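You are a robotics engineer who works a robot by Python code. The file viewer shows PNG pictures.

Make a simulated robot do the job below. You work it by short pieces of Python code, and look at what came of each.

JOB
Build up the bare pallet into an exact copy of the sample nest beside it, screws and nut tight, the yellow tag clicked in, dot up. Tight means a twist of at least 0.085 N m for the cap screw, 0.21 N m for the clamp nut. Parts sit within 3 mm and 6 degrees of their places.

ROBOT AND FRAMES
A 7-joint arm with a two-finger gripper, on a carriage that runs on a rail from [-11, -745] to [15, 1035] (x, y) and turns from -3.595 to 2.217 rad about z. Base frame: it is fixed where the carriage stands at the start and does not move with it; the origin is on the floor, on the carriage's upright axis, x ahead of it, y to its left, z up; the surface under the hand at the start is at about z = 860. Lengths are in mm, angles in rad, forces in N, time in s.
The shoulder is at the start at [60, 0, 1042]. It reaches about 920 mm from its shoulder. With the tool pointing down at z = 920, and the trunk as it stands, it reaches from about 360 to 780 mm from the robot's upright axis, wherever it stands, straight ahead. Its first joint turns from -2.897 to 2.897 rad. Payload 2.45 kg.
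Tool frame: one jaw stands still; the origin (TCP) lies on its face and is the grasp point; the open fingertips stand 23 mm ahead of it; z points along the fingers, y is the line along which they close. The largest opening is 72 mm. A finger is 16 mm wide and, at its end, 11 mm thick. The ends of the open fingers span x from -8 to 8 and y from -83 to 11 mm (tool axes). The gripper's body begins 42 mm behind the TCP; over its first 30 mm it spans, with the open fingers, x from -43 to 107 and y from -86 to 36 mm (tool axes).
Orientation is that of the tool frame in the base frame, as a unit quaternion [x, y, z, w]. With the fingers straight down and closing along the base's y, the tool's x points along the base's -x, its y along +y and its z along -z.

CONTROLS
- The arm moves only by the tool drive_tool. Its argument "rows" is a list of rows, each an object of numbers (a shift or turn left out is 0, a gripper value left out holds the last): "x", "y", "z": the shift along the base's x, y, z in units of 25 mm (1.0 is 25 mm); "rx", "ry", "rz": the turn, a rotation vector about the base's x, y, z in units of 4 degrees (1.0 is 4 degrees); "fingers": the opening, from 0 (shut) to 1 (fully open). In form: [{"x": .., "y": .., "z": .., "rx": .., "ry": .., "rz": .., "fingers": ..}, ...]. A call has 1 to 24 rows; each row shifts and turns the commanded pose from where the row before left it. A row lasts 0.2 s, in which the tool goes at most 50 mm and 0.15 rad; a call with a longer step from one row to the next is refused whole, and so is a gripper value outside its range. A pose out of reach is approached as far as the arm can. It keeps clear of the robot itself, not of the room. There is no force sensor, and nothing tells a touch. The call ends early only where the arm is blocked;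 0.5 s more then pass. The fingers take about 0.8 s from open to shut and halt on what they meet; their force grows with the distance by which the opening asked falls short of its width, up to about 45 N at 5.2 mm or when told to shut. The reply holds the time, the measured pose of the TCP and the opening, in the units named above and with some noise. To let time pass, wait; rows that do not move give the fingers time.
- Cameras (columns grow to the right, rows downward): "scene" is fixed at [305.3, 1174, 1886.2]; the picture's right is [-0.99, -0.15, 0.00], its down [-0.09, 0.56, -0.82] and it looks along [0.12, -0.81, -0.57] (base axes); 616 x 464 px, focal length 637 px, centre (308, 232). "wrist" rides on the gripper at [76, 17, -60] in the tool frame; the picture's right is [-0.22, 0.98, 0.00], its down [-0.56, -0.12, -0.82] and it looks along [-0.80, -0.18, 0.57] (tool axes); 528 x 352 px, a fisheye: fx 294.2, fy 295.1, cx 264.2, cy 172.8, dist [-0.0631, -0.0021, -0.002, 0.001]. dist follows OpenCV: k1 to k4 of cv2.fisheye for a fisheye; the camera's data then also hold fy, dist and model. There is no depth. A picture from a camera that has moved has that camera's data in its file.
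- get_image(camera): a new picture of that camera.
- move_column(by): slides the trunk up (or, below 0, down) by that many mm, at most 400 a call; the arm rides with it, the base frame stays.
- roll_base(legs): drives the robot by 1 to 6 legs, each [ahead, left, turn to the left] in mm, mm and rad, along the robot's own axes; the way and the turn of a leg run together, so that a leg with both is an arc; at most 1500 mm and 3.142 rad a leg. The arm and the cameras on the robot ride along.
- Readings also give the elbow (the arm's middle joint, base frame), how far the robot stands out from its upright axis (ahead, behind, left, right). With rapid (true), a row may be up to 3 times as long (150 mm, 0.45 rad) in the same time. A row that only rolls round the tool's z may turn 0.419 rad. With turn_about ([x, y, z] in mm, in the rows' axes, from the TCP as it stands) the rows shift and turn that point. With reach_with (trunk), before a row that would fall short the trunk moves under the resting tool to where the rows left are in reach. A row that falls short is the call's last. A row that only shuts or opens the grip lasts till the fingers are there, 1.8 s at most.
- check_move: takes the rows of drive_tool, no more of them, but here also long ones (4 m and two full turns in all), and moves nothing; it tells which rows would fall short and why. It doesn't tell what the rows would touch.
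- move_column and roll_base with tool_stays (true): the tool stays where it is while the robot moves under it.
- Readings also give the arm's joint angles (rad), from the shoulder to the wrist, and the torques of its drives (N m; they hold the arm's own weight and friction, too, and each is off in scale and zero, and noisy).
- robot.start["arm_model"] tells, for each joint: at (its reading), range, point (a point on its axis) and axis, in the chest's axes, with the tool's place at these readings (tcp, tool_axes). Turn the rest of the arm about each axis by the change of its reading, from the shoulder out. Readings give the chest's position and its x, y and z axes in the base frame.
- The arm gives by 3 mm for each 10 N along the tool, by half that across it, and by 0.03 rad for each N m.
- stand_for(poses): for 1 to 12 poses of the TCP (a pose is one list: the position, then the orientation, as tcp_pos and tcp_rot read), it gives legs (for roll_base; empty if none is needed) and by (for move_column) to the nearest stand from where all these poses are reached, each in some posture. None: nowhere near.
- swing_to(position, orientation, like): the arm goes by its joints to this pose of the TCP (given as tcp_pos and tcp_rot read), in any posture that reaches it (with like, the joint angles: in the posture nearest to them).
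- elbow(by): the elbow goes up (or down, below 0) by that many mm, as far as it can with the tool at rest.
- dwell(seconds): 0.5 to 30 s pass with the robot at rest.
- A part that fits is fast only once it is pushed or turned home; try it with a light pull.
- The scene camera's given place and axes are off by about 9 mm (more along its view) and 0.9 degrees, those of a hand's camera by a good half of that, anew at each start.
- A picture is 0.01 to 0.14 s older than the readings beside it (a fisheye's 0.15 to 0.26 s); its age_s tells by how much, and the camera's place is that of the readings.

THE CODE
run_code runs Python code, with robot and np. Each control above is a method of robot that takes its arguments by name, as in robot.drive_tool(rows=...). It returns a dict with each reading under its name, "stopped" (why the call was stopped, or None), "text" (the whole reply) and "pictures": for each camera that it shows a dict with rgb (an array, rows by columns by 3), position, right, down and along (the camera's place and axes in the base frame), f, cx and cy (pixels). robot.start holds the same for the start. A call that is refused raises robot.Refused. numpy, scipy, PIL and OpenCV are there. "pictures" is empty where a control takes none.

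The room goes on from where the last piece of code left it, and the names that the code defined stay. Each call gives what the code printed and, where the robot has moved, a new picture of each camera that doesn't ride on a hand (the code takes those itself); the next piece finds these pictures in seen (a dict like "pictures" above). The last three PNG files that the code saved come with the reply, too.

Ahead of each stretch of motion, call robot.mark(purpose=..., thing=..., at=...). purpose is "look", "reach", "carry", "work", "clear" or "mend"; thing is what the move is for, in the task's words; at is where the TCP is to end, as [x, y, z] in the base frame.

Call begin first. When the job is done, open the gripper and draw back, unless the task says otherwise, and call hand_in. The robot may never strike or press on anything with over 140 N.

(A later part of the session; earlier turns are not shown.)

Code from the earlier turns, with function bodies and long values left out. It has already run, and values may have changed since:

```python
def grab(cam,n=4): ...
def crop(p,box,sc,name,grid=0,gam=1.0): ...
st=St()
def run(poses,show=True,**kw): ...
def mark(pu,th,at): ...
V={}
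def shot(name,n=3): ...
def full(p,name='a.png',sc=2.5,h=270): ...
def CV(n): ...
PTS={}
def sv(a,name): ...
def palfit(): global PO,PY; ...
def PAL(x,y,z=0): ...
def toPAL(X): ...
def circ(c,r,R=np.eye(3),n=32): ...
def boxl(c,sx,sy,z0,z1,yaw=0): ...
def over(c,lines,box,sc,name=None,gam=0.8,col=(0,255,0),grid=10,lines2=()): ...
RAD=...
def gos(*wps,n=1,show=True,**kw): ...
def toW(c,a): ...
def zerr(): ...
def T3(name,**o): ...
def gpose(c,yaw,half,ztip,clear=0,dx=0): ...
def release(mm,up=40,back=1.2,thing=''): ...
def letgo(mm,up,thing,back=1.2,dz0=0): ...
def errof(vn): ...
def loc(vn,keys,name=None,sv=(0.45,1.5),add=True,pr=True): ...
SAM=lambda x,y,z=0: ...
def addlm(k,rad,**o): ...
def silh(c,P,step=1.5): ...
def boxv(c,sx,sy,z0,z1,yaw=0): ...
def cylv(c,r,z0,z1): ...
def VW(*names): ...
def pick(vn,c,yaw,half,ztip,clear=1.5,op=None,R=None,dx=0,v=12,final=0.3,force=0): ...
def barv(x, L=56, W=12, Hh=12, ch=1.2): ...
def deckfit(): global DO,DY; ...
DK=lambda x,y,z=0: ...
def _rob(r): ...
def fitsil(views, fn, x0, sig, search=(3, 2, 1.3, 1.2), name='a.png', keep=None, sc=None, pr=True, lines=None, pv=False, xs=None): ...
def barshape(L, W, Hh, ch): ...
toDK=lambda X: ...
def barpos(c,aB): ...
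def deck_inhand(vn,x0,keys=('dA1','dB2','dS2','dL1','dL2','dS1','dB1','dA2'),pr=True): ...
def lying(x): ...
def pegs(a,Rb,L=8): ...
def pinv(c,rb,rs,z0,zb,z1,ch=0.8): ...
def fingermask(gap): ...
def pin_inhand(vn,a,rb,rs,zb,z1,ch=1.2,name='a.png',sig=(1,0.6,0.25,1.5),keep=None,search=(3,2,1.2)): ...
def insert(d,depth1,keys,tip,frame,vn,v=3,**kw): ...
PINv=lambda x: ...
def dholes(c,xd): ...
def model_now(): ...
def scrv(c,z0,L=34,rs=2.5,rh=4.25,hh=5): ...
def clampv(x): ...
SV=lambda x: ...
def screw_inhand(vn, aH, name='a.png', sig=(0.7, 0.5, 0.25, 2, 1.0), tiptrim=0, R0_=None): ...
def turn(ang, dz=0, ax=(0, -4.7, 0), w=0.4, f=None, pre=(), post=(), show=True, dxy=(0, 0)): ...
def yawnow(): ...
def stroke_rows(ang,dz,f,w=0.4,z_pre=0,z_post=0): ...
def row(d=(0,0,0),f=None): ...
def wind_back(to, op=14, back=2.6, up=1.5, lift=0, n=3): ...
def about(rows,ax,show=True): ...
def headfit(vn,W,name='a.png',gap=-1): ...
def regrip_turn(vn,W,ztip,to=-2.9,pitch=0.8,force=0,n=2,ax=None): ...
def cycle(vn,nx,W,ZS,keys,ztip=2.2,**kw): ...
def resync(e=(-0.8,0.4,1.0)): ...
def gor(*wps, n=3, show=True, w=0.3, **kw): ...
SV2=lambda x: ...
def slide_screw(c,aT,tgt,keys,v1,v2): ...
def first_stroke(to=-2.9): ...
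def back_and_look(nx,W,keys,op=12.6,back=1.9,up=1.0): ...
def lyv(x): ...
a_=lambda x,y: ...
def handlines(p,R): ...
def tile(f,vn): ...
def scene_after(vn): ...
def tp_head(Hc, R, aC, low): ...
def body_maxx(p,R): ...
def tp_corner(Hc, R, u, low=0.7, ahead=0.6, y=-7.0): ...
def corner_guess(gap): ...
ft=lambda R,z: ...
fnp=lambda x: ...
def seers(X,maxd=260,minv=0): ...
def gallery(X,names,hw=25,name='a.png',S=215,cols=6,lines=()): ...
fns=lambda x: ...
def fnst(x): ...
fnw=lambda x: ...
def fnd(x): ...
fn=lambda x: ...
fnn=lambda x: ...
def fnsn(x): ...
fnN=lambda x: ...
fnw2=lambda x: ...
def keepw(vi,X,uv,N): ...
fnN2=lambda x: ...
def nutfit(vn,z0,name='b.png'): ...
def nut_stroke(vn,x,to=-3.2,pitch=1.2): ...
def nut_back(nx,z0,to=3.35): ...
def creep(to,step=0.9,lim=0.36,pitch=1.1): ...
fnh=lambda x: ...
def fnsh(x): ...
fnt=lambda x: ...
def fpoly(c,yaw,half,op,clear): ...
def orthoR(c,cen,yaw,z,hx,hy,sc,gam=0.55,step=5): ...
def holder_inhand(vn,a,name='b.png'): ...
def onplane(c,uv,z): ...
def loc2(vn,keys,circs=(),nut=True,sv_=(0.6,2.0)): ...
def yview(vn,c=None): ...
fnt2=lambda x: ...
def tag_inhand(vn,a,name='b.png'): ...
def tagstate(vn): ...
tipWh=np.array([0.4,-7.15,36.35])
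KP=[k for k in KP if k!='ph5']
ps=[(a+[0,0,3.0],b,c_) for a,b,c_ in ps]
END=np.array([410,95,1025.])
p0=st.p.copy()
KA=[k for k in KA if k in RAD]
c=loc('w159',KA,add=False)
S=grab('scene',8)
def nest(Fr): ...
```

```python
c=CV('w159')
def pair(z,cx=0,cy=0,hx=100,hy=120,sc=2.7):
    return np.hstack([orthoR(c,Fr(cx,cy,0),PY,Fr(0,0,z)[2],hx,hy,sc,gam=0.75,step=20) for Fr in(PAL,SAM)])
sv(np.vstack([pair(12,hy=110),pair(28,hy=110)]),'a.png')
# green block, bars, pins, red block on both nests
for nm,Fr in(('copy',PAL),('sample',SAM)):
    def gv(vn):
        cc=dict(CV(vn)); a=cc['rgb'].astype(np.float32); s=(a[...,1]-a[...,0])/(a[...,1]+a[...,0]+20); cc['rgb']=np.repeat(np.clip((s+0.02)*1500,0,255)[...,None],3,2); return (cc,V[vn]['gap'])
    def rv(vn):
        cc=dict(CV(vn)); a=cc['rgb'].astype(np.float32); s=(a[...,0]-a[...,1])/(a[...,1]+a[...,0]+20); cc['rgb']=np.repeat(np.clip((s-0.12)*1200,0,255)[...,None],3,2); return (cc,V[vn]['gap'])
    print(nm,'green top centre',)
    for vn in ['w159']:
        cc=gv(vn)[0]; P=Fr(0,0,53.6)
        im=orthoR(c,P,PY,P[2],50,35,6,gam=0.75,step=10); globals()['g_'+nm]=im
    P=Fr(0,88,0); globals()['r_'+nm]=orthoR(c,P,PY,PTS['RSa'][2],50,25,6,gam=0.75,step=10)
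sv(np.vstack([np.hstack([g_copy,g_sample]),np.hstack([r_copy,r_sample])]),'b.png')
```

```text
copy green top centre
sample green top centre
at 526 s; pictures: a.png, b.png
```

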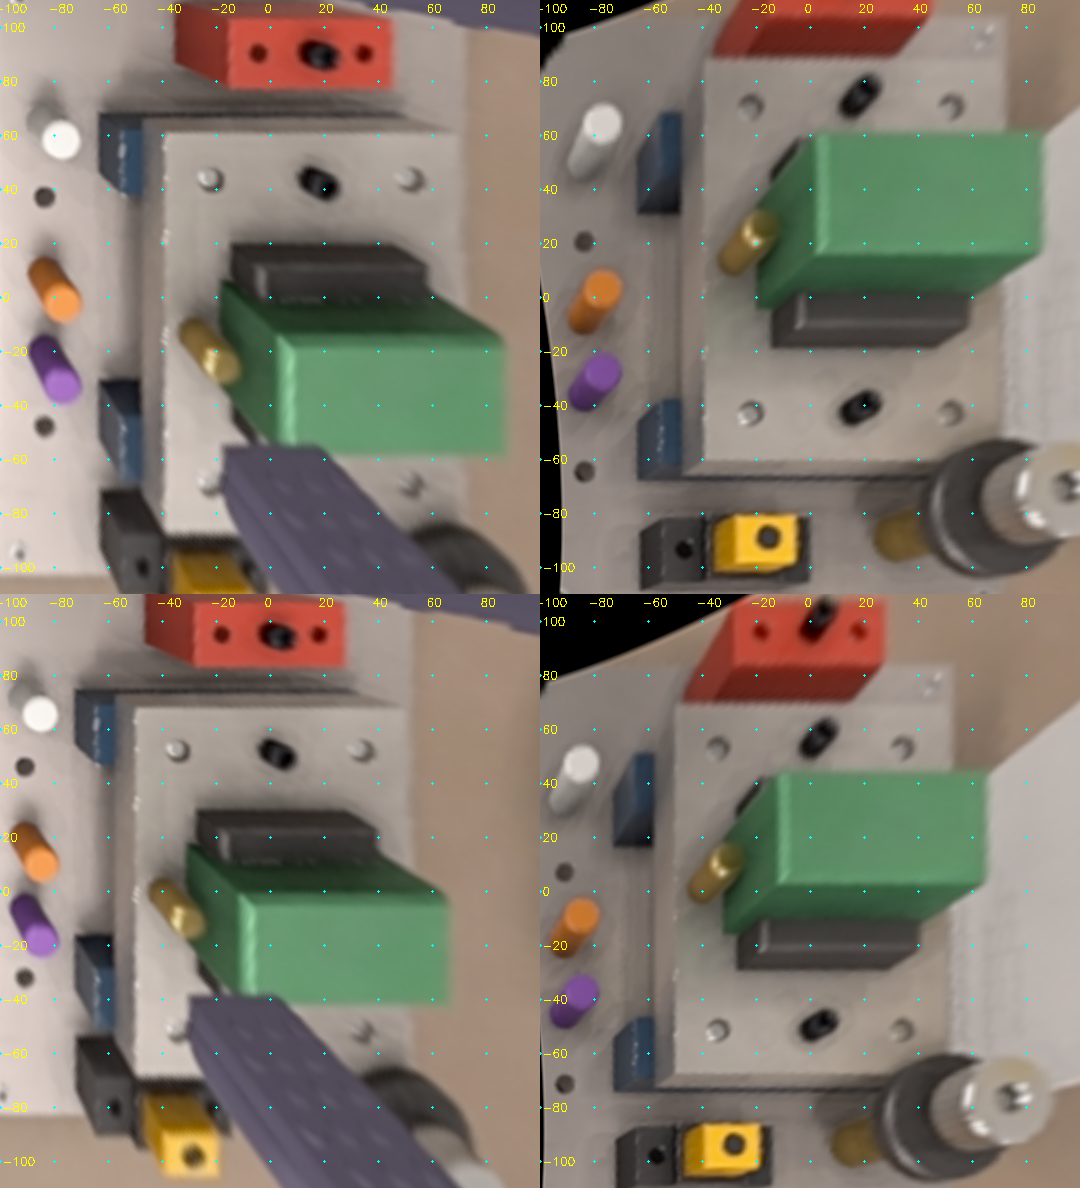

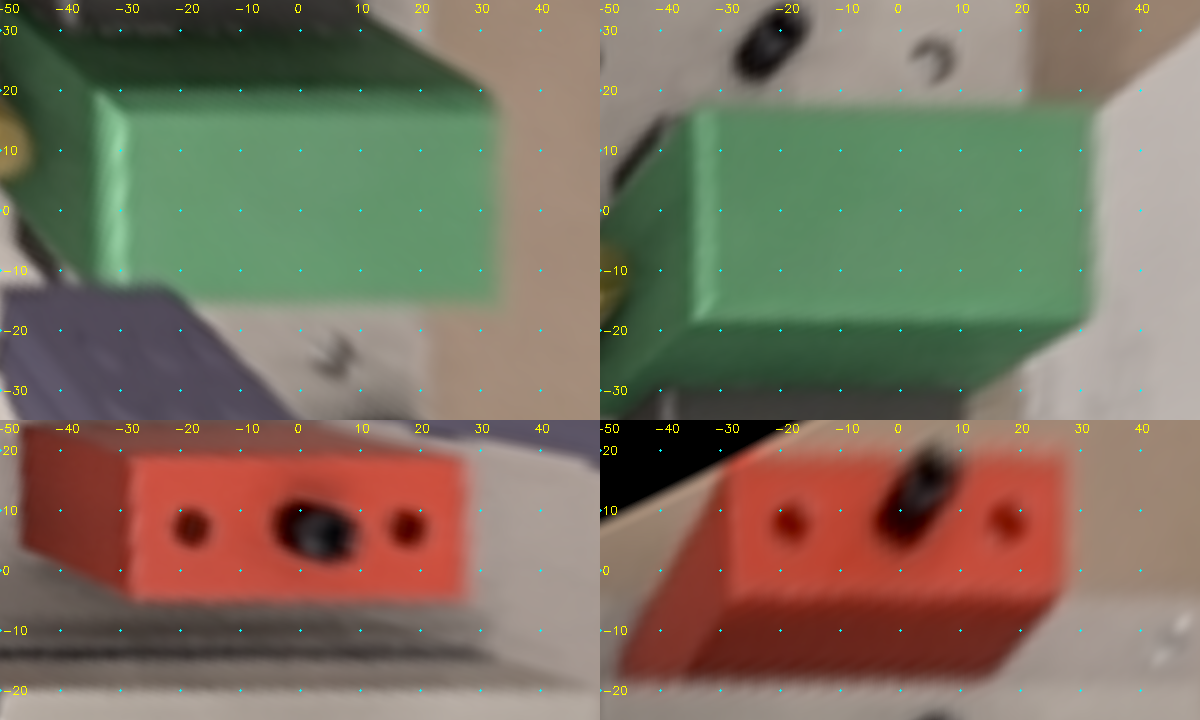

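Request:
hand_in()

```text
Handed in.
```

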